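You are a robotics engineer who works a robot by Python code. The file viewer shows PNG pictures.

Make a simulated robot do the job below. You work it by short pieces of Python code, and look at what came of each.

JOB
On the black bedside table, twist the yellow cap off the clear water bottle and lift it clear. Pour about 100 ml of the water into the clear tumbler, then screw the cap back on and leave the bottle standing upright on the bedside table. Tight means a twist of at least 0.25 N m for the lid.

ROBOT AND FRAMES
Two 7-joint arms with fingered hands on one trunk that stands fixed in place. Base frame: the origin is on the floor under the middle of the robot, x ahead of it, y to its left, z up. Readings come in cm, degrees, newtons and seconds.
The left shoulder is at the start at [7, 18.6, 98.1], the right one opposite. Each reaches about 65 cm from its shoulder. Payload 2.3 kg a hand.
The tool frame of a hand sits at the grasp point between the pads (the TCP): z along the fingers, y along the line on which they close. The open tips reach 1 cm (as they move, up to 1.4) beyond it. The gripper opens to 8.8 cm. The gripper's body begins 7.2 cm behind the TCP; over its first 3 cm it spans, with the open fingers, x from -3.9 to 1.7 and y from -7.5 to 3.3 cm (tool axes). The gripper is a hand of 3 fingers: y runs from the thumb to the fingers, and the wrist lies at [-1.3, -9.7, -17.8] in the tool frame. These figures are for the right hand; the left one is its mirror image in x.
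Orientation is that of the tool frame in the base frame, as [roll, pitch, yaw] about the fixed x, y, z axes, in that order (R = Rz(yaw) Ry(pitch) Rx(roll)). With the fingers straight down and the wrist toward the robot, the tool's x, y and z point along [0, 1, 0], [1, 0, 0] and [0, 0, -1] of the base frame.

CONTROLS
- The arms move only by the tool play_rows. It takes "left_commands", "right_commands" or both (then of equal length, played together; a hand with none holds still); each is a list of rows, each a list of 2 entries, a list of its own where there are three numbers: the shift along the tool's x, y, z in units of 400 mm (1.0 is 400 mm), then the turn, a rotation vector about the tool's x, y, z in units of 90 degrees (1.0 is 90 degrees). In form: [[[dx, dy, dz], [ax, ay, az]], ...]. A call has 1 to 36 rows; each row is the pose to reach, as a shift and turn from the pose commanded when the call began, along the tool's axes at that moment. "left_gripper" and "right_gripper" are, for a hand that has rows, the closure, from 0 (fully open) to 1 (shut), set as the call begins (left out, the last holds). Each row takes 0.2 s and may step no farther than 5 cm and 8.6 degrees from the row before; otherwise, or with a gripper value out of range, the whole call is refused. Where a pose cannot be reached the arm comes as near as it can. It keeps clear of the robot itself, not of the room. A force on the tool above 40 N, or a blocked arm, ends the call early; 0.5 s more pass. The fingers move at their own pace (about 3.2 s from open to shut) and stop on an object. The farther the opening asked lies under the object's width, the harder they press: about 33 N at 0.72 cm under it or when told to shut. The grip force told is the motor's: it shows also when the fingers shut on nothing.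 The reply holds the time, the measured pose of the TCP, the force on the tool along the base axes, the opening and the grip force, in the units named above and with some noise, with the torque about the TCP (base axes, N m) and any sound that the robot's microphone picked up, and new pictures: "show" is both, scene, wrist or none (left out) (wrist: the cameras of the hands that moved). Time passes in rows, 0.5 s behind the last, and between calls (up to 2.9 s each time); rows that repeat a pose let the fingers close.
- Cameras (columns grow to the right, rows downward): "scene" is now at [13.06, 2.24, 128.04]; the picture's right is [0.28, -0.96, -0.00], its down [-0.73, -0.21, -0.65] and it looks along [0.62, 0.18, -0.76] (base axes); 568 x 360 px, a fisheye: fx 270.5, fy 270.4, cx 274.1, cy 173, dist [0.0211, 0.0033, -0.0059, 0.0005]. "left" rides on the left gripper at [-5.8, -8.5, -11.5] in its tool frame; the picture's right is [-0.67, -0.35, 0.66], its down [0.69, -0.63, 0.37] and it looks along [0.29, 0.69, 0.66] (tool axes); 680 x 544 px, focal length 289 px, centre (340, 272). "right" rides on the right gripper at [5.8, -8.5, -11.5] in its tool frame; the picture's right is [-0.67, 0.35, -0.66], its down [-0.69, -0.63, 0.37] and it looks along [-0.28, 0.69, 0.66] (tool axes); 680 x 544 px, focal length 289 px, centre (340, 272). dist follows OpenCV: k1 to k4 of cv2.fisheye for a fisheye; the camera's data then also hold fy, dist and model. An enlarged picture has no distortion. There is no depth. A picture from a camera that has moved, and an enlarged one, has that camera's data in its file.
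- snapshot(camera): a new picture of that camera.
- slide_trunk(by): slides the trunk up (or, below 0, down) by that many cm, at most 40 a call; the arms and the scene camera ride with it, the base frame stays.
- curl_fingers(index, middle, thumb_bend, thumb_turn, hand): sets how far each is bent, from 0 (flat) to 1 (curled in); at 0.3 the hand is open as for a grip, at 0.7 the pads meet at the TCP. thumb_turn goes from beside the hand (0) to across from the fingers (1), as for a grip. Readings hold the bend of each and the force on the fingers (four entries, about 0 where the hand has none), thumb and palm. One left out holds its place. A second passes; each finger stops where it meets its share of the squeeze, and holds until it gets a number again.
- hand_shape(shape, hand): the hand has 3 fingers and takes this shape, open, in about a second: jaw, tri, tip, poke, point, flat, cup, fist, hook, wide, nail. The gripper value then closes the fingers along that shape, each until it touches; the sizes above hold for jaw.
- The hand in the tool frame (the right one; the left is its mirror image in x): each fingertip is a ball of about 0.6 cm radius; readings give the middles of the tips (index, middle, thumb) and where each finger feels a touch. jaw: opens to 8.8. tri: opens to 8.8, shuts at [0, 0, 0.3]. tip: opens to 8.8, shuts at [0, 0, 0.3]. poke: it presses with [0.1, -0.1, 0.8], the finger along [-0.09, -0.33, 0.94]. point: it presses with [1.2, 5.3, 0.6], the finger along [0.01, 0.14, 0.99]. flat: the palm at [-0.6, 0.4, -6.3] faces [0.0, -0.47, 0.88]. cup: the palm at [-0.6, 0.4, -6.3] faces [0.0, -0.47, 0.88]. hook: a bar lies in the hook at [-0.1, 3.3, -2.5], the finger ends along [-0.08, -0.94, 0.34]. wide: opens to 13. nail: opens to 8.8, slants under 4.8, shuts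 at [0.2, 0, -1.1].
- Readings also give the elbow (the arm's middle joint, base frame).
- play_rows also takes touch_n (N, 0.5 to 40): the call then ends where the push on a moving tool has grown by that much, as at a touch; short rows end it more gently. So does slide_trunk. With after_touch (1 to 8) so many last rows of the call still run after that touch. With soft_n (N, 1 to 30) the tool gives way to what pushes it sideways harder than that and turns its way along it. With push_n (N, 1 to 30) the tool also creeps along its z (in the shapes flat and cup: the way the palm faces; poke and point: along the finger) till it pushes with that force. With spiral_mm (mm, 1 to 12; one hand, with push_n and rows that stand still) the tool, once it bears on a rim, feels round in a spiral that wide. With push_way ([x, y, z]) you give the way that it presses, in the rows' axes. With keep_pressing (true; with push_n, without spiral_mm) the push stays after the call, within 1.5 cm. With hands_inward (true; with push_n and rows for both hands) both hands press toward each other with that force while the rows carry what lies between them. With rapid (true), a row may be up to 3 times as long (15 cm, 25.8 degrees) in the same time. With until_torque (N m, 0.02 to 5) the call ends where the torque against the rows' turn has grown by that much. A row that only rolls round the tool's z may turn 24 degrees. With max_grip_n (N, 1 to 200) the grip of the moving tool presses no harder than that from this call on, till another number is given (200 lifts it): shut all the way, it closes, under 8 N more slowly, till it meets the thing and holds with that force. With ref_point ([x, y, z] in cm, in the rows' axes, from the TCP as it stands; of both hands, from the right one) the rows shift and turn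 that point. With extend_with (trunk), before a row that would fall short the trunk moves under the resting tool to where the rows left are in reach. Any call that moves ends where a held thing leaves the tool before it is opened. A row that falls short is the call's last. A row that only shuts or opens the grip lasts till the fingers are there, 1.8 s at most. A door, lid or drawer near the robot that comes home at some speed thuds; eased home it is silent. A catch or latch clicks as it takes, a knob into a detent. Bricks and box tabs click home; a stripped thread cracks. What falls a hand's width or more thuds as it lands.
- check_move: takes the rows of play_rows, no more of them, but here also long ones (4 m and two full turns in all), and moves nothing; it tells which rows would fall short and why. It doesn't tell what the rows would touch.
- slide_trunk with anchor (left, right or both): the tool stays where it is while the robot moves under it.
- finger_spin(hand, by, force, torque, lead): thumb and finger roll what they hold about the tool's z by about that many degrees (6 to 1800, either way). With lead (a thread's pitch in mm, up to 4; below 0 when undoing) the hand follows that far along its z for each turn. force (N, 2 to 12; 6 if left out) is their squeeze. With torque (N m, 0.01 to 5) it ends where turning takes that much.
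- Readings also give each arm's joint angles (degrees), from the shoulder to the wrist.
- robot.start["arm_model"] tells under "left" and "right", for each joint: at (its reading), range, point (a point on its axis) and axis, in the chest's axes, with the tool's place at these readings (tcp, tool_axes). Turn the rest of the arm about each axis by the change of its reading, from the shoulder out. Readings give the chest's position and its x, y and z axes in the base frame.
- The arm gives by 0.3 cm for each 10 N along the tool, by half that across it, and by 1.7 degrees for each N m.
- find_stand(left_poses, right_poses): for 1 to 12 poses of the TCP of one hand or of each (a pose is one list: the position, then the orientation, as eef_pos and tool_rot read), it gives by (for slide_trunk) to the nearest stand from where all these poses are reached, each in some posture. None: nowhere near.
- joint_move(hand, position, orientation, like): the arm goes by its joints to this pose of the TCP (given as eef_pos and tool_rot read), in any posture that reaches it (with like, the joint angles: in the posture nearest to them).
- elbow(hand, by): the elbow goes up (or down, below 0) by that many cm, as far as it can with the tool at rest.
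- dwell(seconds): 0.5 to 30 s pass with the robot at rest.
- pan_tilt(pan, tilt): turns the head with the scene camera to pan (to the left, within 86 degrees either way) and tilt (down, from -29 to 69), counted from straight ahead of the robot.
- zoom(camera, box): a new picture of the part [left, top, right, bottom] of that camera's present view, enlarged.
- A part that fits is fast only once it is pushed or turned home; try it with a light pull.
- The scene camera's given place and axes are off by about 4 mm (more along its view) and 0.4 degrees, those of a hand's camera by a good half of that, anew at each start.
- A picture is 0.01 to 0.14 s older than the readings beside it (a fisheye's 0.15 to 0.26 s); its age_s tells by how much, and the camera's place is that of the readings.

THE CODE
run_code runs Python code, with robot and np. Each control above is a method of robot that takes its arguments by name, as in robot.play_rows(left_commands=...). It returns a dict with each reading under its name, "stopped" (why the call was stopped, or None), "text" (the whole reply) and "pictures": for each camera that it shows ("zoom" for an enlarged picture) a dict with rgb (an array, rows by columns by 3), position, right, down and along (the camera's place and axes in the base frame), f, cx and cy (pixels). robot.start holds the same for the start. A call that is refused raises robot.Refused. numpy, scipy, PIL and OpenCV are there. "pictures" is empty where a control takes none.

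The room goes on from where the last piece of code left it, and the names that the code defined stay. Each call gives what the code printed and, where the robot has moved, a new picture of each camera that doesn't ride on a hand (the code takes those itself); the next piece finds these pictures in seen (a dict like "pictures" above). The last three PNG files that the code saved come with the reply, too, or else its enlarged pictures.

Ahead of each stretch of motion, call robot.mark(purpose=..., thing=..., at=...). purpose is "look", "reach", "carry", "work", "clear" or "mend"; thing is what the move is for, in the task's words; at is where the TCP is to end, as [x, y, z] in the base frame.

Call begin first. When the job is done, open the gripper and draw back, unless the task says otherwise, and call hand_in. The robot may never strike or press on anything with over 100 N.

Request:
begin()

```text
The code runs in /workdir/runs/start0.
clock: 0.0
left_eef_pos: [42.13, 21.24, 115.9]
left_tool_rot: [-179.9, 0.1, 90.0]
left_wrist_force: [0.3, 0.0, -0.1]
left_moment: [0.02, -0.01, 0.0]
left_opening: 8.75
left_gripper_force: 0.1
left_shape: jaw
left_bend: [0.3, 0.3, 0.3, 0.97]
left_finger forces: [0.0, 0.0, 0.0, 0.0, 0.0, 0.0]
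left_fingertips: [[-0.45, 4.93, 0.19], [0.99, 5.03, 0.22], [0.06, -5.04, 0.01]]
left_joint angles: [145.1, 20.3, 90.1, 31.5, 93.5, 107.6, -168.2]
left_elbow: [19.51, 24.38, 116.32]
right_eef_pos: [41.45, -18.45, 114.44]
right_tool_rot: [-180.0, 0.0, 89.9]
right_wrist_force: [0.3, 0.1, -0.4]
right_moment: [0.01, 0.0, -0.01]
right_opening: 8.77
right_gripper_force: 0.1
right_shape: jaw
right_bend: [0.3, 0.3, 0.3, 0.97]
right_finger forces: [0.0, 0.1, 0.0, 0.1, 0.1, 0.1]
right_fingertips: [[0.52, 4.91, 0.17], [-0.83, 5.04, 0.33], [-0.01, -4.97, 0.07]]
right_joint angles: [165.0, 13.6, 28.8, 49.1, -30.6, -85.4, 11.6]
right_elbow: [14.79, -22.8, 119.09]
trunk travel left (down, up): [-53.9, 30.1]
chest position: [0.4, 0.06, 98.28]
chest axes: [[1.0, -0.0002, -0.0041], [0.0002, 1.0, -0.0003], [0.0041, 0.0003, 1.0]]
head pan, tilt: [16.3, 49.4]
at 0 s; pictures: scene
```

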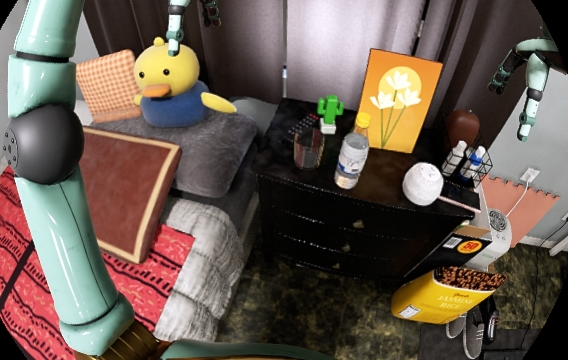

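```python
print(robot.start.keys())
print(robot.start['arm_model'])
from PIL import Image
r=robot.zoom(camera='scene',box=[270,85,410,205])
z0=r['pictures']['zoom']
print({k:v for k,v in z0.items() if k!='rgb'}, z0['rgb'].shape)
Image.fromarray(z0['rgb']).save('z0.png')
l0=robot.snapshot(camera='left')['pictures']['left']
r0=robot.snapshot(camera='right')['pictures']['right']
Image.fromarray(l0['rgb']).save('l0.png');Image.fromarray(r0['rgb']).save('r0.png')
for p in (l0,r0,robot.start['pictures']['scene']): print({k:v for k,v in p.items() if k!='rgb'})
```

```text
dict_keys(['stopped', 'text', 'clock', 'left_eef_pos', 'left_tool_rot', 'left_wrist_force', 'left_moment', 'left_opening', 'left_gripper_force', 'left_shape', 'left_bend', 'left_finger forces', 'left_fingertips', 'left_joint angles', 'left_elbow', 'right_eef_pos', 'right_tool_rot', 'right_wrist_force', 'right_moment', 'right_opening', 'right_gripper_force', 'right_shape', 'right_bend', 'right_finger forces', 'right_fingertips', 'right_joint angles', 'right_elbow', 'trunk travel left (down, up)', 'chest position', 'chest axes', 'head pan, tilt', 'pictures', 'arm_model'])
{'left': {'at': [145.11, 20.32, 90.06, 31.48, 93.54, 107.63, -168.18], 'range': [[-66.0, 170.0], [-23.0, 147.0], [-147.0, 147.0], [2.0, 144.0], [-164.0, 164.0], [-115.0, 115.0], [-172.0, 172.0]], 'point': [[6.59, 13.19, 0.0], [6.59, 18.57, 0.0], [10.25, 20.95, 5.3], [19.25, 24.35, 18.32], [23.27, 25.3, 24.14], [31.27, 22.52, 35.73], [34.61, 22.52, 31.36]], 'axis': [[0.0, -1.0, -0.0003], [-0.8226, -0.0002, 0.5686], [-0.5332, -0.3471, -0.7715], [0.8228, -0.0008, -0.5683], [-0.5574, 0.1937, -0.8073], [0.1613, 0.9791, 0.1235], [-0.6074, -0.0002, 0.7944]], 'slides': [False, False, False, False, False, False, False], 'tcp': [41.09, 21.25, 18.02], 'tool_axes':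 [[-0.0015, 1.0, -0.0009], [1.0, 0.0015, 0.007], [0.007, -0.0009, -1.0]]}, 'right': {'at': [165.03, 13.63, 28.82, 49.12, -30.63, -85.38, 11.6], 'range': [[-66.0, 170.0], [-23.0, 147.0], [-147.0, 147.0], [2.0, 144.0], [-164.0, 164.0], [-115.0, 115.0], [-172.0, 172.0]], 'point': [[6.59, -13.25, 0.0], [6.59, -18.62, -0.01], [8.29, -20.24, 6.44], [14.26, -22.94, 21.24], [18.94, -22.71, 26.62], [30.78, -19.84, 34.23], [34.13, -19.84, 29.87]], 'axis': [[0.0, -1.0, -0.0003], [0.9671, 0.0001, -0.2543], [0.2471, -0.236, 0.9398], [-0.4137, 0.8514, 0.3225], [0.8242, 0.1998, 0.5298], [0.159, -0.9797, 0.1221], [0.6081, -0.0003, -0.7939]], 'slides': [False, False, False, False, False, False, False], 'tcp': [40.61, -18.57, 16.53], 'tool_axes': [[0.0007, 1.0, 0.0002], [1.0, -0.0007, 0.0079], [0.0079, 0.0002, -1.0]]}}
{'position': array([ 13.06,   2.24, 128.04]), 'right': array([ 2.806e-01, -9.598e-01, -9.000e-04]), 'down': array([-0.7317, -0.2133, -0.6474]), 'along': array([ 0.6212,  0.1823, -0.7621]), 'f': 975.6, 'cx': 14.9, 'cy': 399.9, 'age_s': 0.202} (568, 568, 3)
{'position': array([ 33.63,  15.47, 127.4 ]), 'right': array([-0.3493, -0.6717, -0.6533]), 'down': array([-0.6302,  0.6844, -0.3667]), 'along': array([ 0.6934,  0.2837, -0.6624]), 'f': 288.9, 'cx': 340.0, 'cy': 272.0, 'age_s': 0.049}
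{'position': array([ 33.17, -12.72, 125.86]), 'right': array([ 0.3468, -0.6704,  0.6559]), 'down': array([-0.6311, -0.6841, -0.3656]), 'along': array([ 0.6938, -0.2871, -0.6604]), 'f': 288.9, 'cx': 340.0, 'cy': 272.0, 'age_s': 0.037}
{'position': array([ 13.06,   2.24, 128.04]), 'right': array([ 2.806e-01, -9.598e-01, -9.000e-04]), 'down': array([-0.7317, -0.2133, -0.6474]), 'along': array([ 0.6212,  0.1823, -0.7621]), 'f': 270.5, 'cx': 274.1, 'cy': 173.0, 'fy': 270.4, 'dist': array([ 0.0211,  0.0033, -0.0059,  0.0005]), 'model': 'fisheye', 'age_s': 0.202}
at 0 s; pictures: z0.png, l0.png, r0.png
```

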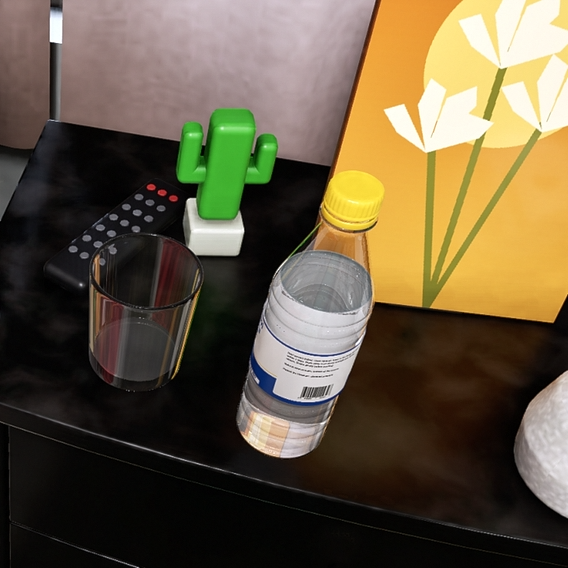

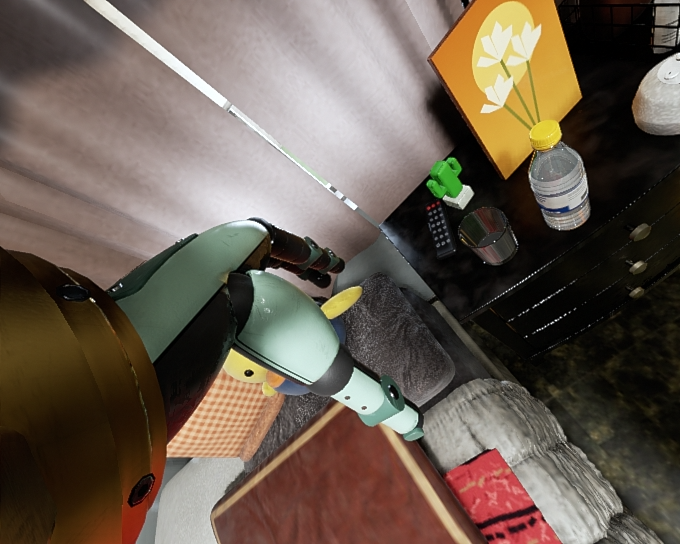

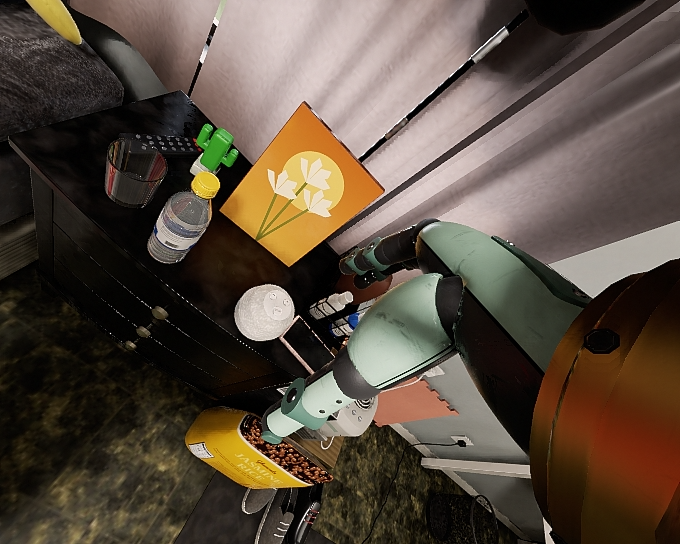

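```python
def Z(cam,box,name):
    p=robot.zoom(camera=cam,box=box)['pictures']['zoom']
    Image.fromarray(p['rgb']).save(name+'.png')
    return p
def info(p): print({k:(np.round(v,4).tolist() if isinstance(v,np.ndarray) else v) for k,v in p.items() if k!='rgb'},p['rgb'].shape)
zs=Z('scene',[285,105,377,197],'zs')
zl=Z('left',[440,110,600,270],'zl')
zr=Z('right',[90,120,240,270],'zr')
for p in (zs,zl,zr): info(p)
```

```text
{'position': [13.06, 2.24, 128.04], 'right': [0.2806, -0.9598, -0.0009], 'down': [-0.7317, -0.2133, -0.6474], 'along': [0.6212, 0.1823, -0.7621], 'f': 1550.4, 'cx': -62.9, 'cy': 420.1, 'age_s': 0.202} (568, 568, 3)
{'position': [33.63, 15.47, 127.4], 'right': [-0.3493, -0.6717, -0.6533], 'down': [-0.6302, 0.6844, -0.3667], 'along': [0.6934, 0.2837, -0.6624], 'f': 982.2, 'cx': -272.0, 'cy': 550.8, 'age_s': 0.049} (544, 680, 3)
{'position': [33.17, -12.72, 125.86], 'right': [0.3468, -0.6704, 0.6559], 'down': [-0.6311, -0.6841, -0.3656], 'along': [0.6938, -0.2871, -0.6604], 'f': 1047.7, 'cx': 974.7, 'cy': 551.3, 'age_s': 0.037} (544, 680, 3)
at 0 s; pictures: zs.png, zl.png, zr.png
```

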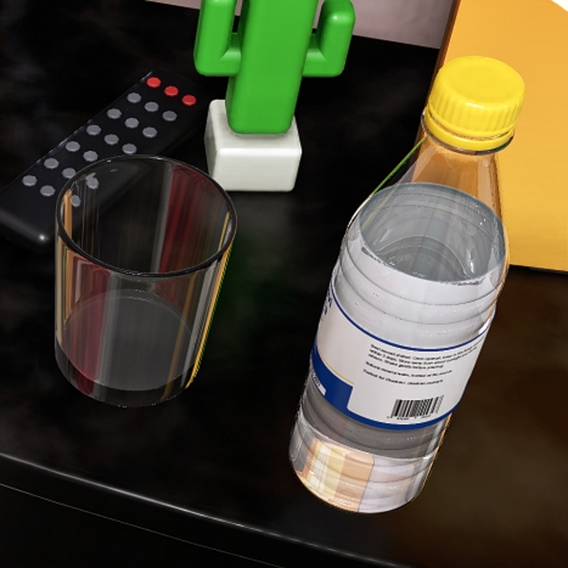

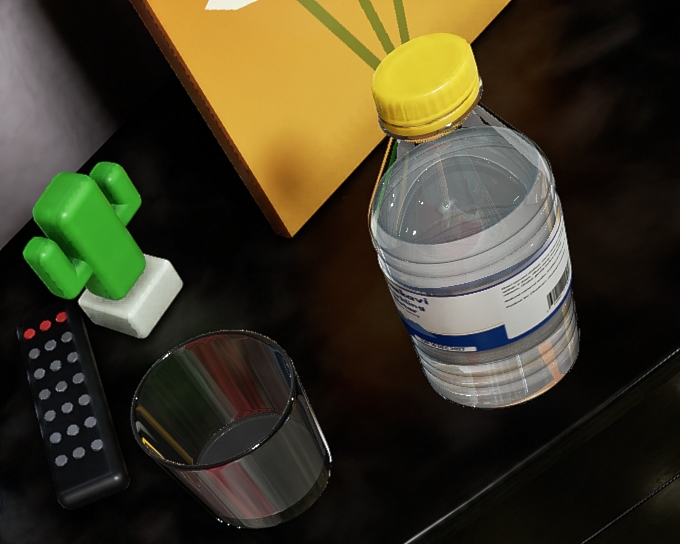

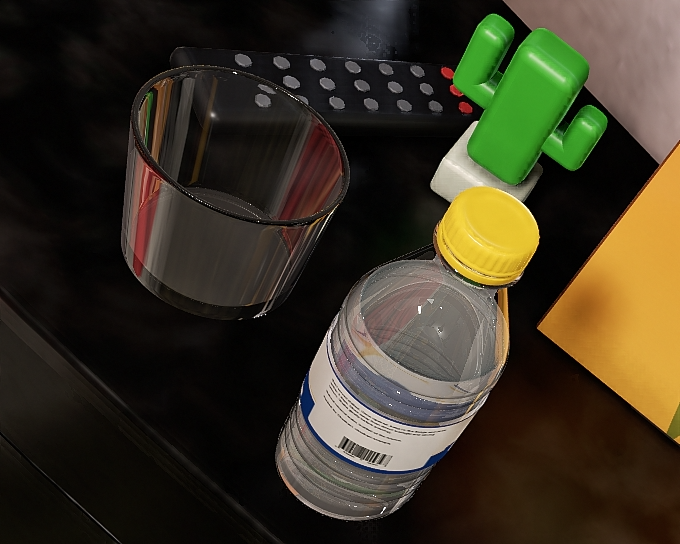

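```python
import cv2
from scipy.spatial.transform import Rotation as Rot
from scipy.optimize import least_squares
def ray(p,u,v):
    if p.get('model')=='fisheye':
        K=np.array([[p['f'],0,p['cx']],[0,p['fy'],p['cy']],[0,0,1]])
        x,y=cv2.fisheye.undistortPoints(np.array([[[u,v]]],float),K,np.array(p['dist'],float)).ravel()
    else:
        x,y=(u-p['cx'])/p['f'],(v-p['cy'])/p['f']
    d=x*np.array(p['right'])+y*np.array(p['down'])+np.array(p['along'])
    return np.array(p['position'],float),d/np.linalg.norm(d)
def proj(p,X):
    X=np.atleast_2d(np.array(X,float))-np.array(p['position'])
    c=np.stack([X@p['right'],X@p['down'],X@p['along']],1)
    if p.get('model')=='fisheye':
        r=np.hypot(c[:,0],c[:,1]);th=np.arctan2(r,c[:,2]);k=p['dist']
        td=th*(1+k[0]*th**2+k[1]*th**4+k[2]*th**6+k[3]*th**8)
        return np.stack([p['cx']+p['f']*td*c[:,0]/r,p['cy']+p['fy']*td*c[:,1]/r],1)
    return np.stack([p['cx']+p['f']*c[:,0]/c[:,2],p['cy']+p['f']*c[:,1]/c[:,2]],1)
def tri(obs):
    A=np.zeros((3,3));b=np.zeros(3);R=[]
    for p,u,v in obs:
        o,d=ray(p,u,v);M=np.eye(3)-np.outer(d,d);A+=M;b+=M@o;R.append((o,d,M))
    X=np.linalg.solve(A,b)
    return X.round(2),[round(float(np.linalg.norm(M@(X-o))),2) for o,d,M in R]
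def onz(p,u,v,z):
    o,d=ray(p,u,v);return o+d*(z-o[2])/d[2]
print('cap top',tri([(zs,481,79),(zl,423,67),(zr,494,221)]))
print('rim c',tri([(zs,146,215),(zl,216,399),(zr,240,146)]))
print('red button mid',tri([(zs,171,91),(zl,45,325),(zr,457,90)]))
print('red button r',tri([(zs,189,100),(zl,61,317),(zr,465,107)]))
print('picture corner',tri([(zl,291,237),(zr,538,328)]))
print('cactus top',tri([(z0,232,115),(zl,62,186),(zr,558,48)]))
s0=robot.start['pictures']['scene']
print('pic top l',tri([(s0,371,48),(l0,429,59),(r0,304,101)]))
print('pic top r',tri([(s0,444,63),(r0,385,191)]))
print('pic bot r',tri([(s0,412,153),(l0,582,97),(r0,289,266)]))
print('white top',tri([(s0,427,171),(r0,277,301)]))
```

```text
cap top (array([60.94, -3.62, 93.87]), [0.38, 0.38, 0.16])
rim c (array([64.42,  7.68, 81.67]), [0.31, 0.39, 0.22])
red button mid (array([83.39,  9.23, 73.97]), [0.35, 0.47, 0.27])
red button r (array([82.84,  8.16, 74.  ]), [0.34, 0.46, 0.25])
picture corner (array([76.06, -3.99, 71.71]), [0.3, 0.3])
cactus top (array([79.73,  4.26, 85.22]), [0.34, 0.36, 0.28])
pic top l (array([ 79.82,  -3.38, 101.9 ]), [0.51, 0.53, 0.17])
pic top r (array([ 78.62, -22.38, 103.69]), [0.24, 0.24])
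pic bot r (array([ 77.37, -23.31,  72.98]), [0.42, 0.57, 0.17])
white top (array([ 62.78, -23.82,  81.12]), [0.09, 0.09])
at 0 s; pictures: none, as the robot has not moved
```

```python
zh=Z('scene',[465,25,568,150],'zh')
zt=Z('scene',[240,60,500,300],'zt')
zr2=Z('right',[0,80,380,384],'zr2')
```

```text
at 0 s; pictures: zh.png, zt.png, zr2.png
```

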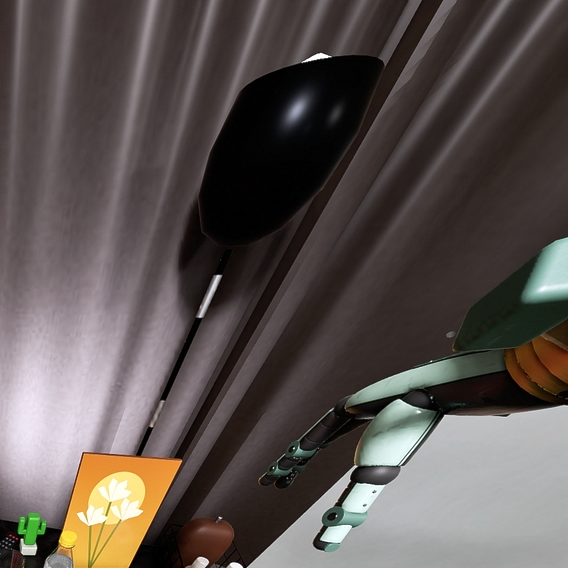

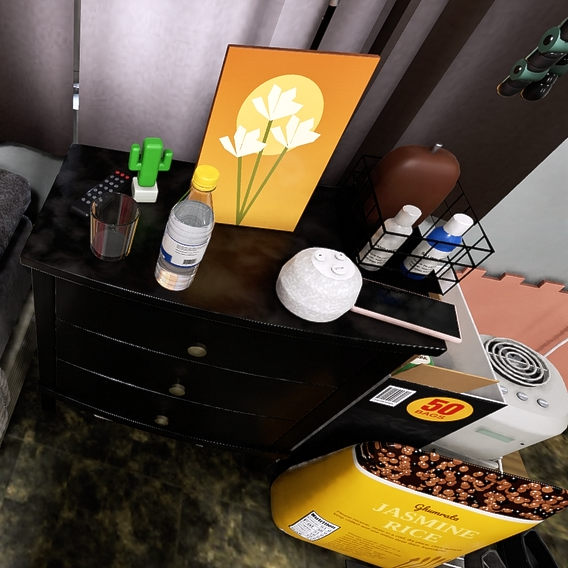

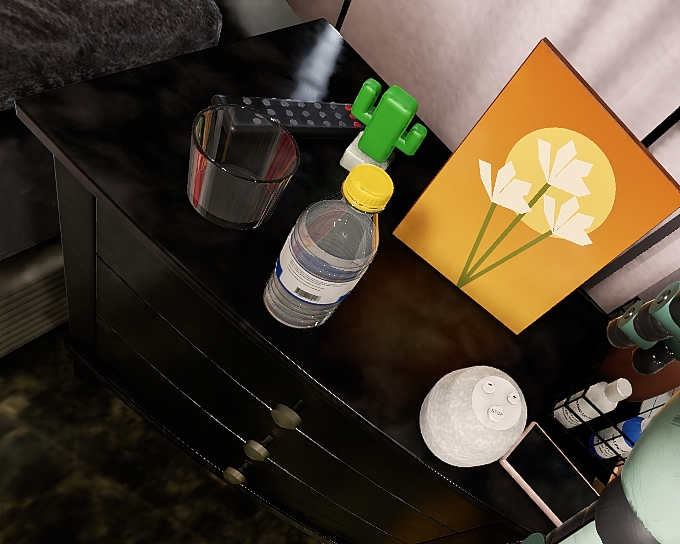

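```python
ps=Z('scene',[345,42,455,160],'ps')
pl=Z('left',[410,0,610,185],'pl')
pr=Z('right',[210,95,395,272],'pr')
```

```text
at 0 s; pictures: ps.png, pl.png, pr.png
```

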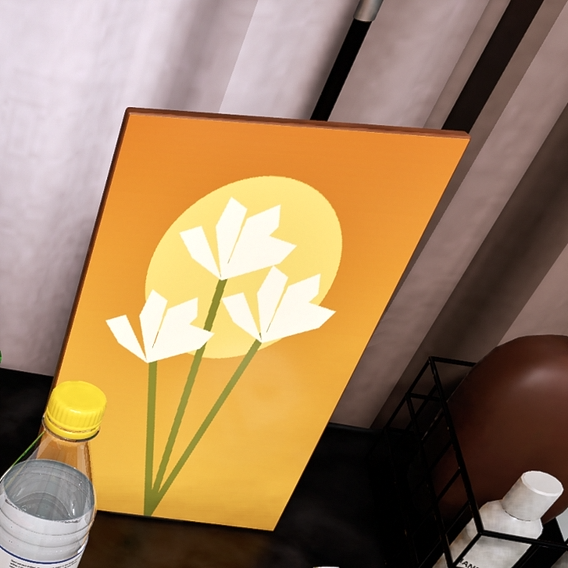

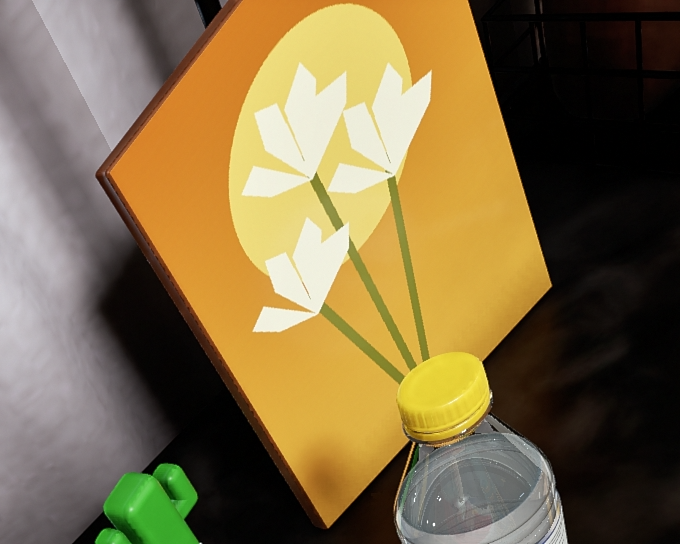

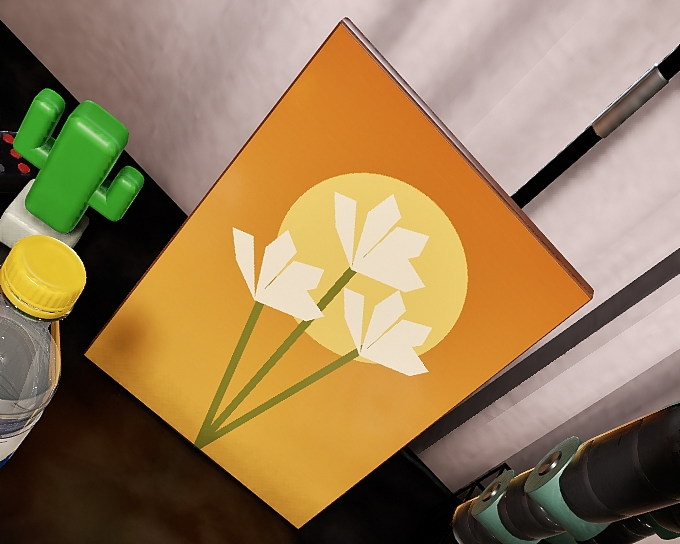

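```python
for p in (s0,z0,zs,ps,zt,zh): p['cam']='s'
for p in (l0,zl,pl): p['cam']='l'
for p in (r0,zr,pr,zr2): p['cam']='r'
F=[[(ps,106,320),(pl,252,331),(pr,233,227)],
[(ps,213,333),(pl,349,222),(pr,324,316)],
[(ps,179,232),(pl,241,195),(pr,334,192)],
[(ps,231,196),(pl,254,112),(pr,393,193)],
[(ps,281,205),(pl,300,62),(pr,429,236)],
[(ps,297,246),(pl,346,71),(pr,425,287)],
[(ps,336,312),(pl,431,69),(pr,428,371)],
[(ps,321,274),(pl,389,62),(pr,432,327)],
[(ps,273,530),(pl,551,286),(pr,299,528)],
[(ps,129,113),(pl,107,175),(pr,341,24)],
[(pl,328,527),(pr,85,355)],
[(ps,468,138),(pr,591,298)],
[(zs,171,91),(zl,45,325),(zr,457,90)],
[(zs,189,100),(zl,61,317),(zr,465,107)],
[(zs,30,180.5),(zl,61.5,460),(zr,243,60)],
[(zs,481,79),(zl,423,67),(zr,494,221)],
[(zt,197,350),(l0,640,232),(zr2,286,416)],
[(zt,162,420),(l0,637,293),(zr2,234,476)],
]
def corr(p,c):
    # c: 3 shift (camera axes, cm) + 3 rotvec (camera axes, deg)
    B=np.stack([p['right'],p['down'],p['along']],1)
    B2=B@Rot.from_rotvec(np.radians(c[3:6])).as_matrix()
    q=dict(p);q['position']=np.array(p['position'])+B@c[:3];q['right'],q['down'],q['along']=B2.T
    return q
X0=np.array([tri(f)[0] for f in F])
sig={'s':np.array([.3,.3,.5,.3,.3,.3]),'l':np.array([.17,.17,.28,.17,.17,.17]),'r':np.array([.17,.17,.28,.17,.17,.17])}
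def res(x):
    C={'s':x[:6],'l':x[6:12],'r':x[12:18]};X=x[18:].reshape(-1,3);o=[]
    for f,Xi in zip(F,X):
        for p,u,v in f: o+=list((proj(corr(p,C[p['cam']]),Xi)[0]-[u,v])/1.0)
    for k in C:o+=list(C[k]/sig[k])
    return np.array(o)
sol=least_squares(res,np.r_[np.zeros(18),X0.ravel()])
C={'s':sol.x[:6],'l':sol.x[6:12],'r':sol.x[12:18]}
np.set_printoptions(precision=2,suppress=True,linewidth=150)
print(C);print(sol.x[18:].reshape(-1,3));print(sol.fun[:-18].std(),abs(sol.fun[:-18]).max())
cov=np.linalg.inv(sol.jac.T@sol.jac);print(np.sqrt(np.diag(cov))[18:].reshape(-1,3)[15])
```

```text
{'s': array([-0.1 ,  0.38,  0.57, -0.05,  0.13,  0.05]), 'l': array([-0.04, -0.1 , -0.1 ,  0.09, -0.17, -0.02]), 'r': array([ 0.01, -0.04, -0.09, -0.14, -0.13, -0.12])}
[[ 78.14  -5.9   88.12]
 [ 78.81 -13.34  87.97]
 [ 79.21  -8.77  94.63]
 [ 79.69 -11.12  97.23]
 [ 80.06 -14.25  96.92]
 [ 80.03 -16.28  94.4 ]
 [ 79.9  -20.45  90.34]
 [ 79.94 -18.42  92.81]
 [ 78.05 -23.64  71.88]
 [ 79.78  -3.49 101.4 ]
 [ 75.9   -4.01  71.96]
 [ 82.23 -23.33 101.29]
 [ 83.78   9.27  73.37]
 [ 83.2    8.19  73.42]
 [ 74.14  14.98  73.51]
 [ 61.07  -3.65  93.51]
 [ 55.38 -10.72  60.99]
 [ 55.26 -10.84  27.56]]
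0.33399321710502416 0.9962637277083672
[0.38 0.16 0.4 ]
at 0 s; pictures: none, as the robot has not moved
```

```python
cs,cl,cr=corr(zs,C['s']),corr(zl,C['l']),corr(zr,C['r'])
def fitcirc(obs,x0,fix=None):
    def f(x):
        o=[]
        for p,pts in obs:
            for u,v in pts:
                P=onz(p,u,v,x[2]);o.append(np.hypot(P[0]-x[0],P[1]-x[1])-x[3])
        if fix: o+=[10*(x[i]-v) for i,v in fix.items()]
        return o
    s=least_squares(f,x0);return s.x,np.std(s.fun)
rim=fitcirc([(cs,[(55,213),(140,154),(238,220),(150,278),(80,172),(210,175),(85,260),(215,260)]),(cl,[(131,415),(235,330),(301,385),(200,471)]),(cr,[(131,115),(205,65),(350,178),(285,228)])],[64,7,81,4]);print('rim',rim)
bot=fitcirc([(cs,[(55,350),(75,388),(130,408),(170,399)]),(cl,[(255,528),(300,516),(330,470)]),(cr,[(122,245),(160,300),(235,320)])],[64,7,72,3.6]);print('bot',bot)
def circ(c,r,ax=(0,0,1),n=90):
    ax=np.array(ax,float);ax/=np.linalg.norm(ax);a=np.cross(ax,[1,0.01,0.02]);a/=np.linalg.norm(a);b=np.cross(ax,a)
    t=np.linspace(0,2*np.pi,n);return np.array(c)+r*(np.outer(np.cos(t),a)+np.outer(np.sin(t),b))
def overlay(p,curves,name,sc=2,col=(0,255,0)):
    im=cv2.resize(p['rgb'],None,fx=sc,fy=sc,interpolation=cv2.INTER_CUBIC).copy()
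    for c in curves:
        for q in proj(p,c):
            q=(q+0.5)*sc-0.5
            if np.all(np.abs(q)<1e4): cv2.circle(im,(int(round(q[0])),int(round(q[1]))),1,col,-1)
    Image.fromarray(im).save(name+'.png')
lab=fitcirc([(cs,[(310,380),(350,417),(400,430),(440,420)]),(cl,[(430,346),(475,352),(520,342),(560,310)]),(cr,[(305,420),(340,458),(400,475),(435,463)])],[61,-3.6,77,3.3]);print('label low',lab)
bb=fitcirc([(cs,[(290,455),(320,497),(370,513),(410,502)]),(cl,[(445,398),(490,407),(540,392),(575,358)]),(cr,[(277,465),(305,505),(350,520),(385,514)])],[61,-3.6,72,3.3]);print('bottle bot',bb)
ws=fitcirc([(cs,[(360,225),(420,183),(480,200),(505,250),(450,282),(390,265)])],[61,-3.6,87,3.],fix={0:61.07,1:-3.65});print('water',ws)
cur=[circ(r[0][:3],r[0][3]) for r in (rim,bot,lab,bb,ws)]+[circ([61.07,-3.65,93.5],1.5),circ([61.07,-3.65,91.8],1.7)]
overlay(cs,cur,'o1');overlay(cl,cur,'o2');overlay(cr,cur,'o3')
```

```text
rim (array([65.07,  7.77, 80.83,  4.05]), np.float64(0.053780879948575645))
bot (array([65.1 ,  7.82, 71.62,  3.42]), np.float64(0.03035922350080442))
label low (array([61.31, -3.71, 77.99,  3.27]), np.float64(0.04662332184021051))
bottle bot (array([61.37, -3.74, 72.  ,  3.09]), np.float64(0.052733781496296296))
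water (array([61.07, -3.65, 86.37,  2.79]), np.float64(0.04377043818299581))
at 0 s; pictures: o1.png, o2.png, o3.png
```

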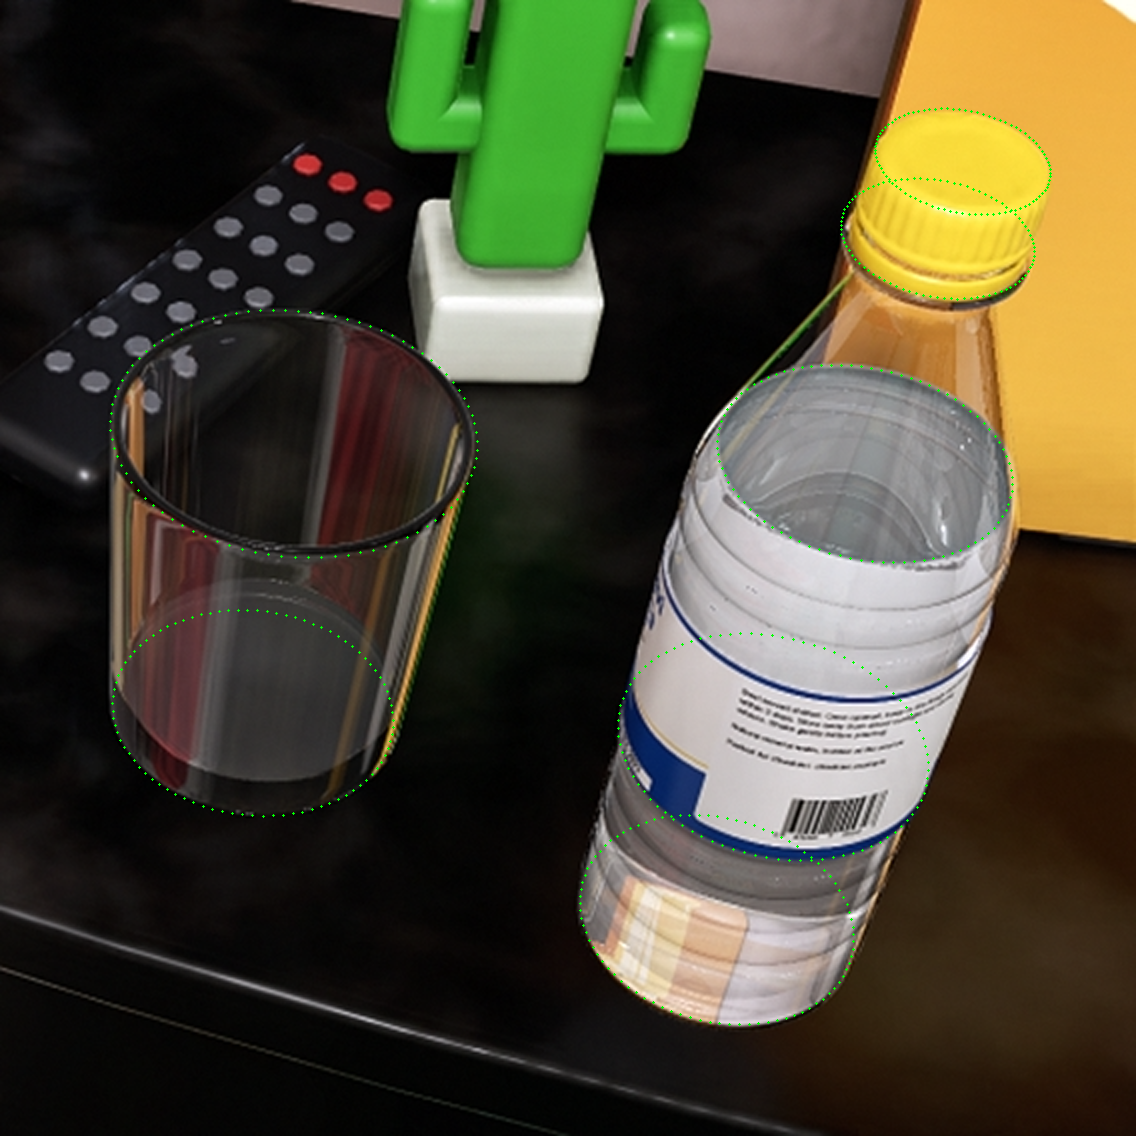

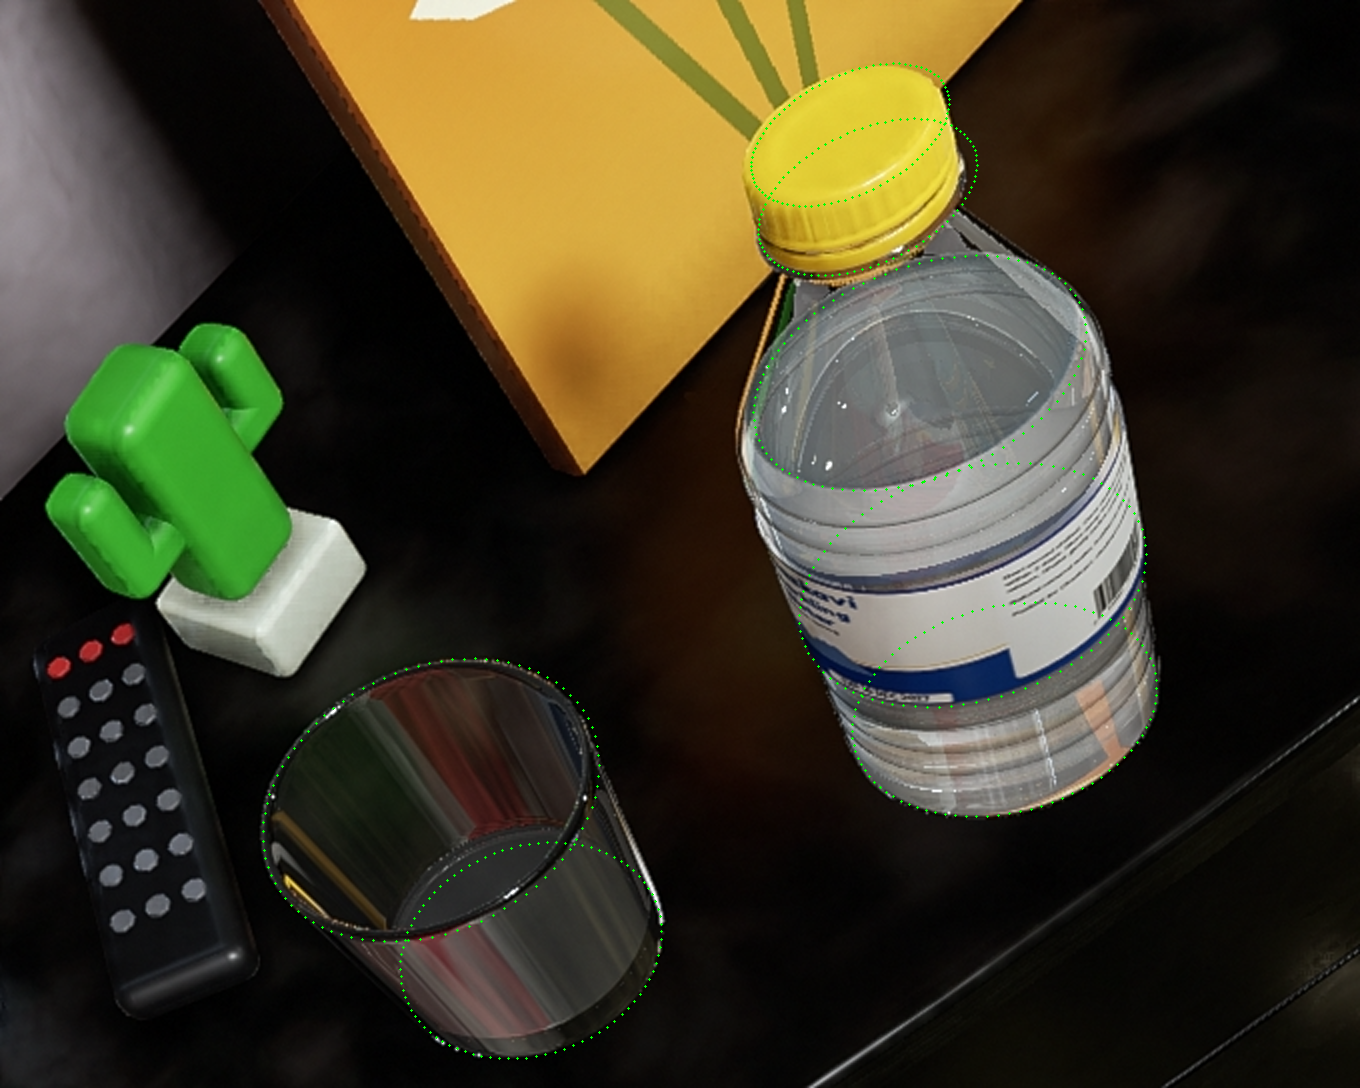

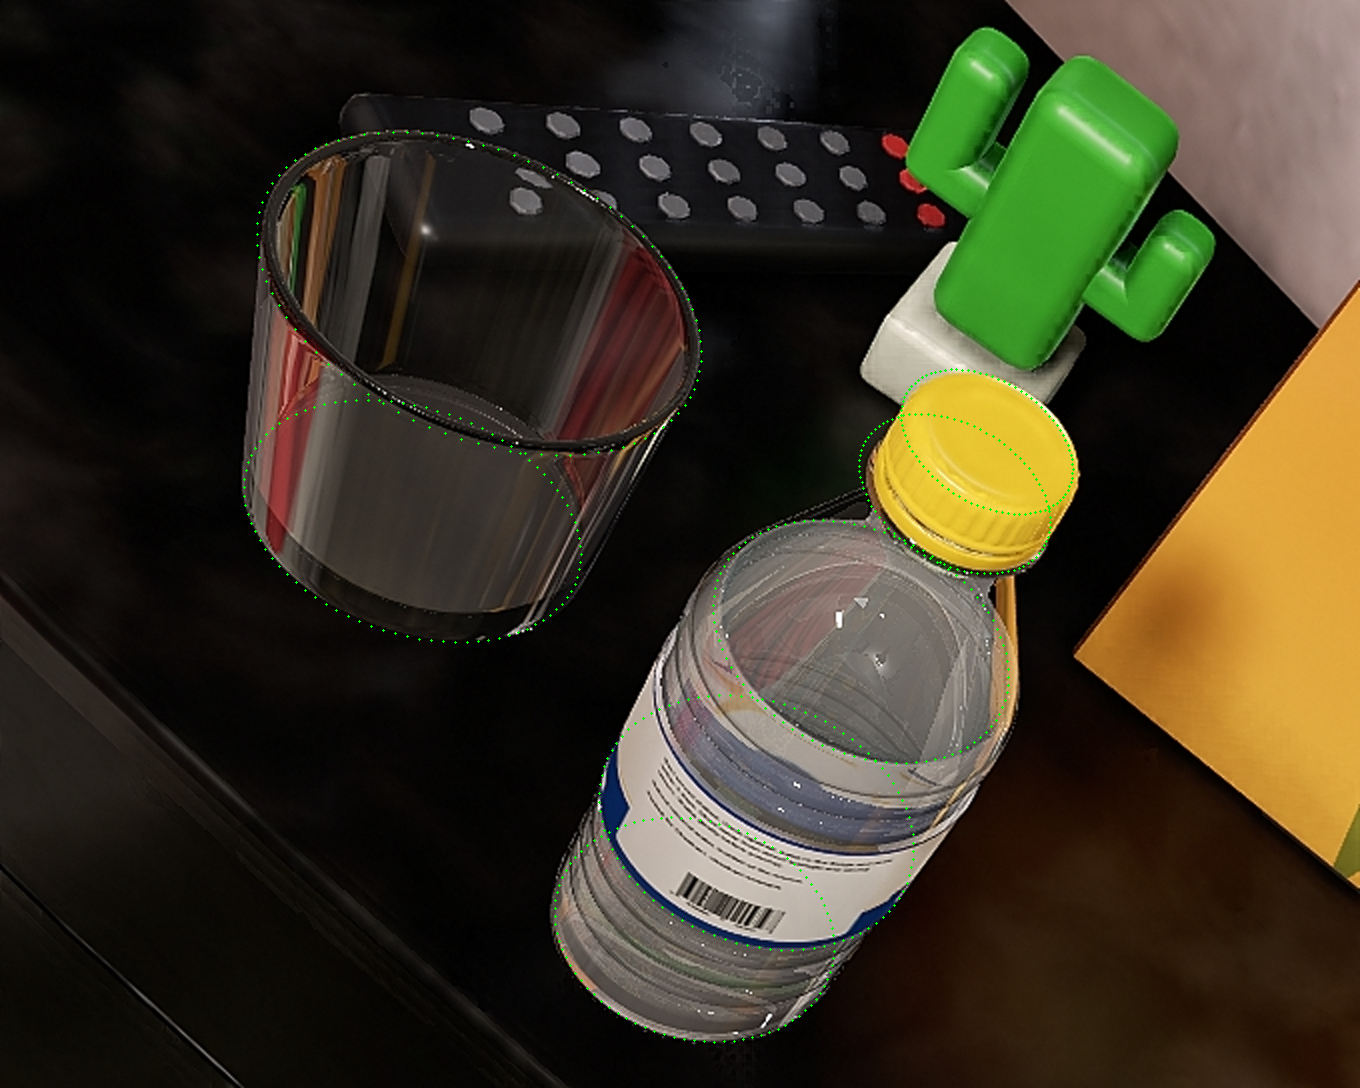

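```python
AM=robot.start['arm_model']
CH=np.array(robot.start['chest position']);CA=np.array(robot.start['chest axes']).T
def fk(h,q,ch=None,full=False):
    m=AM[h];ch=CH if ch is None else ch
    R=np.eye(3);t=np.zeros(3);pts=[]
    for i in range(7):
        a=np.array(m['axis'][i]);a=a/np.linalg.norm(a);p=np.array(m['point'][i])
        pts.append(ch+CA@(R@p+t))
        th=np.radians(q[i]-m['at'][i]);K=np.array([[0,-a[2],a[1]],[a[2],0,-a[0]],[-a[1],a[0],0]])
        Ri=np.eye(3)+np.sin(th)*K+(1-np.cos(th))*K@K
        t=t+R@(p-Ri@p);R=R@Ri
    P=ch+CA@(R@np.array(m['tcp'])+t);Rt=CA@R@np.array(m['tool_axes']).T
    return (P,Rt,np.array(pts)) if full else (P,Rt)
def ik(h,P,R,q0,ch=None,w=0.003,mar=2):
    rg=np.array(AM[h]['range']);lo,hi=rg[:,0]+mar,rg[:,1]-mar;q0=np.clip(q0,lo+1e-3,hi-1e-3)
    def f(q):
        p,r=fk(h,q,ch);return np.r_[p-P,np.degrees(Rot.from_matrix(r@R.T).as_rotvec())*0.3,w*(q-q0)]
    s=least_squares(f,q0,bounds=(lo,hi),xtol=1e-5,ftol=1e-5);return s.x,np.linalg.norm(s.fun[:6])
def rpy(R): return Rot.from_matrix(R).as_euler('xyz',degrees=True)
def Rm(e): return Rot.from_euler('xyz',e,degrees=True).as_matrix()
def Rz(a): return Rm([0,0,a])
def side(az): # right hand, index up, z toward azimuth az
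    z=np.array([np.cos(np.radians(az)),np.sin(np.radians(az)),0]);x=np.array([0,0,1.]);return np.stack([x,np.cross(z,x),z],1)
def down(az): # fingers down, tool y toward azimuth az
    return Rm([180,0,90+az])
S=robot.start
for h in('left','right'):
    p,r=fk(h,S[h+'_joint angles']);print(p,rpy(r),S[h+'_eef_pos'])
print(robot.find_stand(left_poses=[[61.25,-3.7,93,*rpy(down(-22))]])['text'])
print(robot.find_stand(right_poses=[[61.25,-3.7,93,*rpy(down(15))]])['text'])
for az in (20,35,50):
    R=side(az);P=np.array([61.25,-3.7,81])+2.5*R[:,2]
    print(az,robot.find_stand(right_poses=[[*P,*rpy(R)]])['text'])
```

```text
[ 41.58  21.29 116.13] [179.79   0.03  90.03] [42.13, 21.24, 115.9]
[ 41.08 -18.5  114.63] [179.83   0.01  89.94] [41.45, -18.45, 114.44]
by: None
by: None
solution.py:74: UserWarning: Gimbal lock detected. Setting third angle to zero since it is not possible to uniquely determine all angles.
20 by: -20.0
35 by: -20.0
50 by: -20.0
at 0 s; pictures: scene
```

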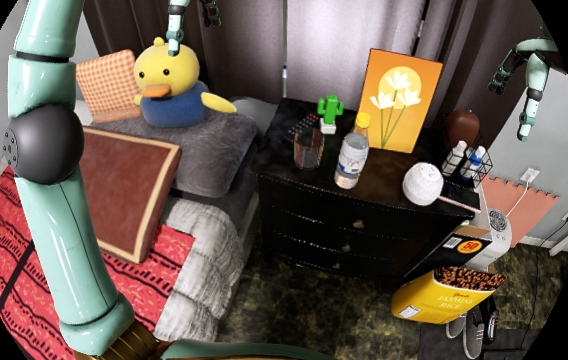

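```python
import warnings;warnings.filterwarnings('ignore')
for h in('left','right'):
    pt=np.array(AM[h]['point']);print(np.linalg.norm(pt[3]-pt[1]),np.linalg.norm(pt[5]-pt[3]))
qr0=np.array(S['right_joint angles']);ql0=np.array(S['left_joint angles'])
for dz in (0,-10,-20):
  ch=CH+[0,0,dz]
  for az in (20,35,50):
    R=side(az);P=np.array([61.25,-3.7,81])+2.5*R[:,2]
    W=P+R@[-1.3,-9.7,-17.8];sh=ch+CA@np.array(AM['right']['point'][1])
    q,e=ik('right',P,R,np.array([60,10,0,40,0,0,0.]),ch)
    print(dz,az,round(np.linalg.norm(W-sh),1),q,round(e,2))
for h in('left','right'):
    for q in ([0,0,0,2,0,0,0],[0,0,0,90,0,0,0],[0,0,0,90,0,40,0]):
        p,r,pts=fk(h,q,full=True);print(h,q,p,pts[3],pts[5],r.T.ravel())
```

```text
23.006659905340456 21.235286671010588
23.001169535482322 21.24289292916575
0 20 45.1 [ 68.72 -21.    34.94  12.1   20.73  53.14  35.47] 0.67
0 35 43.0 [79.05 -8.85 34.8  38.94  3.09 54.16 52.38] 0.0
0 50 42.4 [ 80.57   0.22  38.01  44.64 -22.75  46.05  67.01] 0.0
-10 20 42.0 [ 95.91 -11.57  42.52  48.64  27.    67.07  32.43] 0.0
-10 35 39.7 [98.32  1.56 47.61 64.07  7.5  58.98 38.54] 0.0
-10 50 39.1 [ 95.23  12.97  55.48  67.57 -14.58  43.86  42.93] 0.0
-20 20 41.1 [112.31  -8.68  46.78  55.11  37.75  64.74  22.02] 0.0
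-20 35 38.8 [115.11   3.26  48.62  69.15  22.48  53.4   29.19] 0.0
-20 50 38.2 [111.42  14.8   56.02  72.44   4.12  37.61  31.14] 0.0
left [0, 0, 0, 2, 0, 0, 0] [ 2.6  17.36 34.26] [ 4.69 18.63 75.36] [ 6.25 18.63 54.18] [ 0.    1.   -0.    0.78 -0.   -0.63 -0.63  0.   -0.78]
left [0, 0, 0, 90, 0, 0, 0] [-36.45  17.37  76.02] [ 4.69 18.63 75.36] [-16.42  18.63  73.06] [ 0.   1.   0.  -0.6  0.  -0.8 -0.8  0.   0.6]
left [0, 0, 0, 90, 0, 40, 0] [-33.67  17.37  62.45] [ 4.69 18.63 75.36] [-16.42  18.63  73.06] [ 0.    1.    0.    0.05  0.   -1.   -1.    0.   -0.05]
right [0, 0, 0, 2, 0, 0, 0] [  2.59 -17.29  34.28] [  4.68 -18.56  75.38] [  6.25 -18.56  54.19] [ 0.    1.   -0.    0.78 -0.   -0.63 -0.63  0.   -0.78]
right [0, 0, 0, 90, 0, 0, 0] [-36.46 -17.28  76.04] [  4.68 -18.56  75.38] [-16.43 -18.56  73.08] [ 0.   1.  -0.  -0.6  0.  -0.8 -0.8  0.   0.6]
right [0, 0, 0, 90, 0, 40, 0] [-33.68 -17.28  62.47] [  4.68 -18.56  75.38] [-16.43 -18.56  73.08] [ 0.    1.   -0.    0.05 -0.   -1.   -1.    0.   -0.05]
at 0 s; pictures: none, as the robot has not moved
```

```python
import time
t0=time.time()
def sweep(h,P,ch,az0=-30,qs=None):
    q,e=ik(h,P,down(az0),ql0 if qs is None else qs,ch)
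    if e>0.05: return None
    out={az0:q}
    for s in (15,-15):
        qq=q.copy();a=az0
        while abs(a-az0)<200:
            a+=s;q2,e=ik(h,P,down(a),qq,ch,mar=4)
            if e>0.05 or abs(q2-qq).max()>45: break
            qq=q2;out[a]=qq
    return out
ch=CH+[0,0,-12]
for x,y in ((38,2),(42,2),(46,2),(42,8),(46,8)):
    for z in (82,89,96):
        row=[]
        for qs in (ql0,np.array([145,20,90,31,-86,-107,12.])):
            o=sweep('left',np.array([x,y,z]),ch,qs=qs)
            row.append(None if o is None else (min(o),max(o),o[-30].round().tolist()))
        print(x,y,z,row)
print(time.time()-t0)
```

```text
38 2 82 [(-60, 75, [118.0, 31.0, 92.0, 110.0, 89.0, 74.0, -126.0]), (-135, 75, [119.0, 31.0, 92.0, 110.0, -91.0, -74.0, 54.0])]
38 2 89 [(-45, 60, [127.0, 27.0, 96.0, 96.0, 100.0, 81.0, -135.0]), (-120, 60, [127.0, 27.0, 96.0, 96.0, -80.0, -81.0, 45.0])]
38 2 96 [(-45, 45, [134.0, 19.0, 99.0, 76.0, 106.0, 90.0, -145.0]), (-90, 45, [134.0, 19.0, 99.0, 76.0, -74.0, -90.0, 35.0])]
42 2 82 [(-45, 60, [115.0, 27.0, 91.0, 98.0, 89.0, 72.0, -135.0]), (-120, 60, [116.0, 28.0, 91.0, 98.0, -91.0, -72.0, 45.0])]
42 2 89 [(-45, 45, [124.0, 23.0, 95.0, 84.0, 98.0, 80.0, -144.0]), (-90, 45, [124.0, 23.0, 95.0, 84.0, -82.0, -80.0, 36.0])]
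42 2 96 [(-30, 30, [131.0, 14.0, 99.0, 61.0, 103.0, 89.0, -155.0]), (-75, 30, [131.0, 14.0, 98.0, 61.0, -76.0, -89.0, 25.0])]
46 2 82 [(-45, 60, [113.0, 23.0, 91.0, 84.0, 90.0, 71.0, -145.0]), (-90, 60, [113.0, 23.0, 90.0, 84.0, -90.0, -70.0, 35.0])]
46 2 89 [(-30, 45, [121.0, 17.0, 95.0, 69.0, 97.0, 79.0, -154.0]), (-75, 45, [121.0, 17.0, 94.0, 69.0, -82.0, -79.0, 26.0])]
46 2 96 [(-30, 15, [129.0, 4.0, 98.0, 39.0, 101.0, 89.0, -168.0]), (-45, 15, [129.0, 4.0, 98.0, 39.0, -78.0, -89.0, 12.0])]
42 8 82 [(-45, 90, [117.0, 41.0, 90.0, 104.0, 92.0, 71.0, -143.0]), (-120, 90, [117.0, 41.0, 89.0, 104.0, -88.0, -71.0, 37.0])]
42 8 89 [(-45, 75, [124.0, 35.0, 94.0, 90.0, 101.0, 81.0, -150.0]), (-105, 75, [124.0, 35.0, 94.0, 90.0, -79.0, -80.0, 30.0])]
42 8 96 [(-30, 45, [131.0, 25.0, 98.0, 68.0, 105.0, 91.0, -160.0]), (-75, 45, [131.0, 26.0, 98.0, 68.0, -75.0, -91.0, 20.0])]
46 8 82 [(-30, 75, [113.0, 35.0, 90.0, 90.0, 93.0, 70.0, -152.0]), (-90, 75, [114.0, 35.0, 90.0, 90.0, -87.0, -70.0, 28.0])]
46 8 89 [(-30, 60, [121.0, 29.0, 94.0, 75.0, 99.0, 80.0, -159.0]), (-75, 60, [121.0, 29.0, 94.0, 75.0, -80.0, -80.0, 21.0])]
46 8 96 [(-30, 30, [124.0, 16.0, 108.0, 50.0, 94.0, 95.0, -170.0]), (-45, 30, [128.0, 17.0, 98.0, 49.0, -77.0, -91.0, 9.0])]
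7.959298849105835
at 0 s; pictures: none, as the robot has not moved
```

```python
zh2=Z('scene',[490,45,560,143],'zh2');zh2['cam']='s'
Pr0=np.array(S['right_eef_pos']);Rr0=Rm(S['right_tool_rot'])
c=corr(zh2,C['s'])
cur=[]
for y in range(-10,9,2): cur.append([Pr0+Rr0@[0,y,z] for z in np.arange(-12,2.1,2)])
cur.append([Pr0+Rr0@[0,3.25*np.cos(t),-2.5+3.25*np.sin(t)] for t in np.linspace(0,6.28,60)])
for t in S['right_fingertips']: cur.append(circ(Pr0+Rr0@t,0.6,Pr0+Rr0@t-c['position'],30))
overlay(c,cur,'o1')
c=corr(r0,C['r']);cur=cur[:-3]
for t in S['right_fingertips']: cur.append(circ(Pr0+Rr0@t,0.6,Pr0+Rr0@t-c['position'],30))
overlay(c,cur,'o2')
```

```text
at 0 s; pictures: zh2.png, o1.png, o2.png
```

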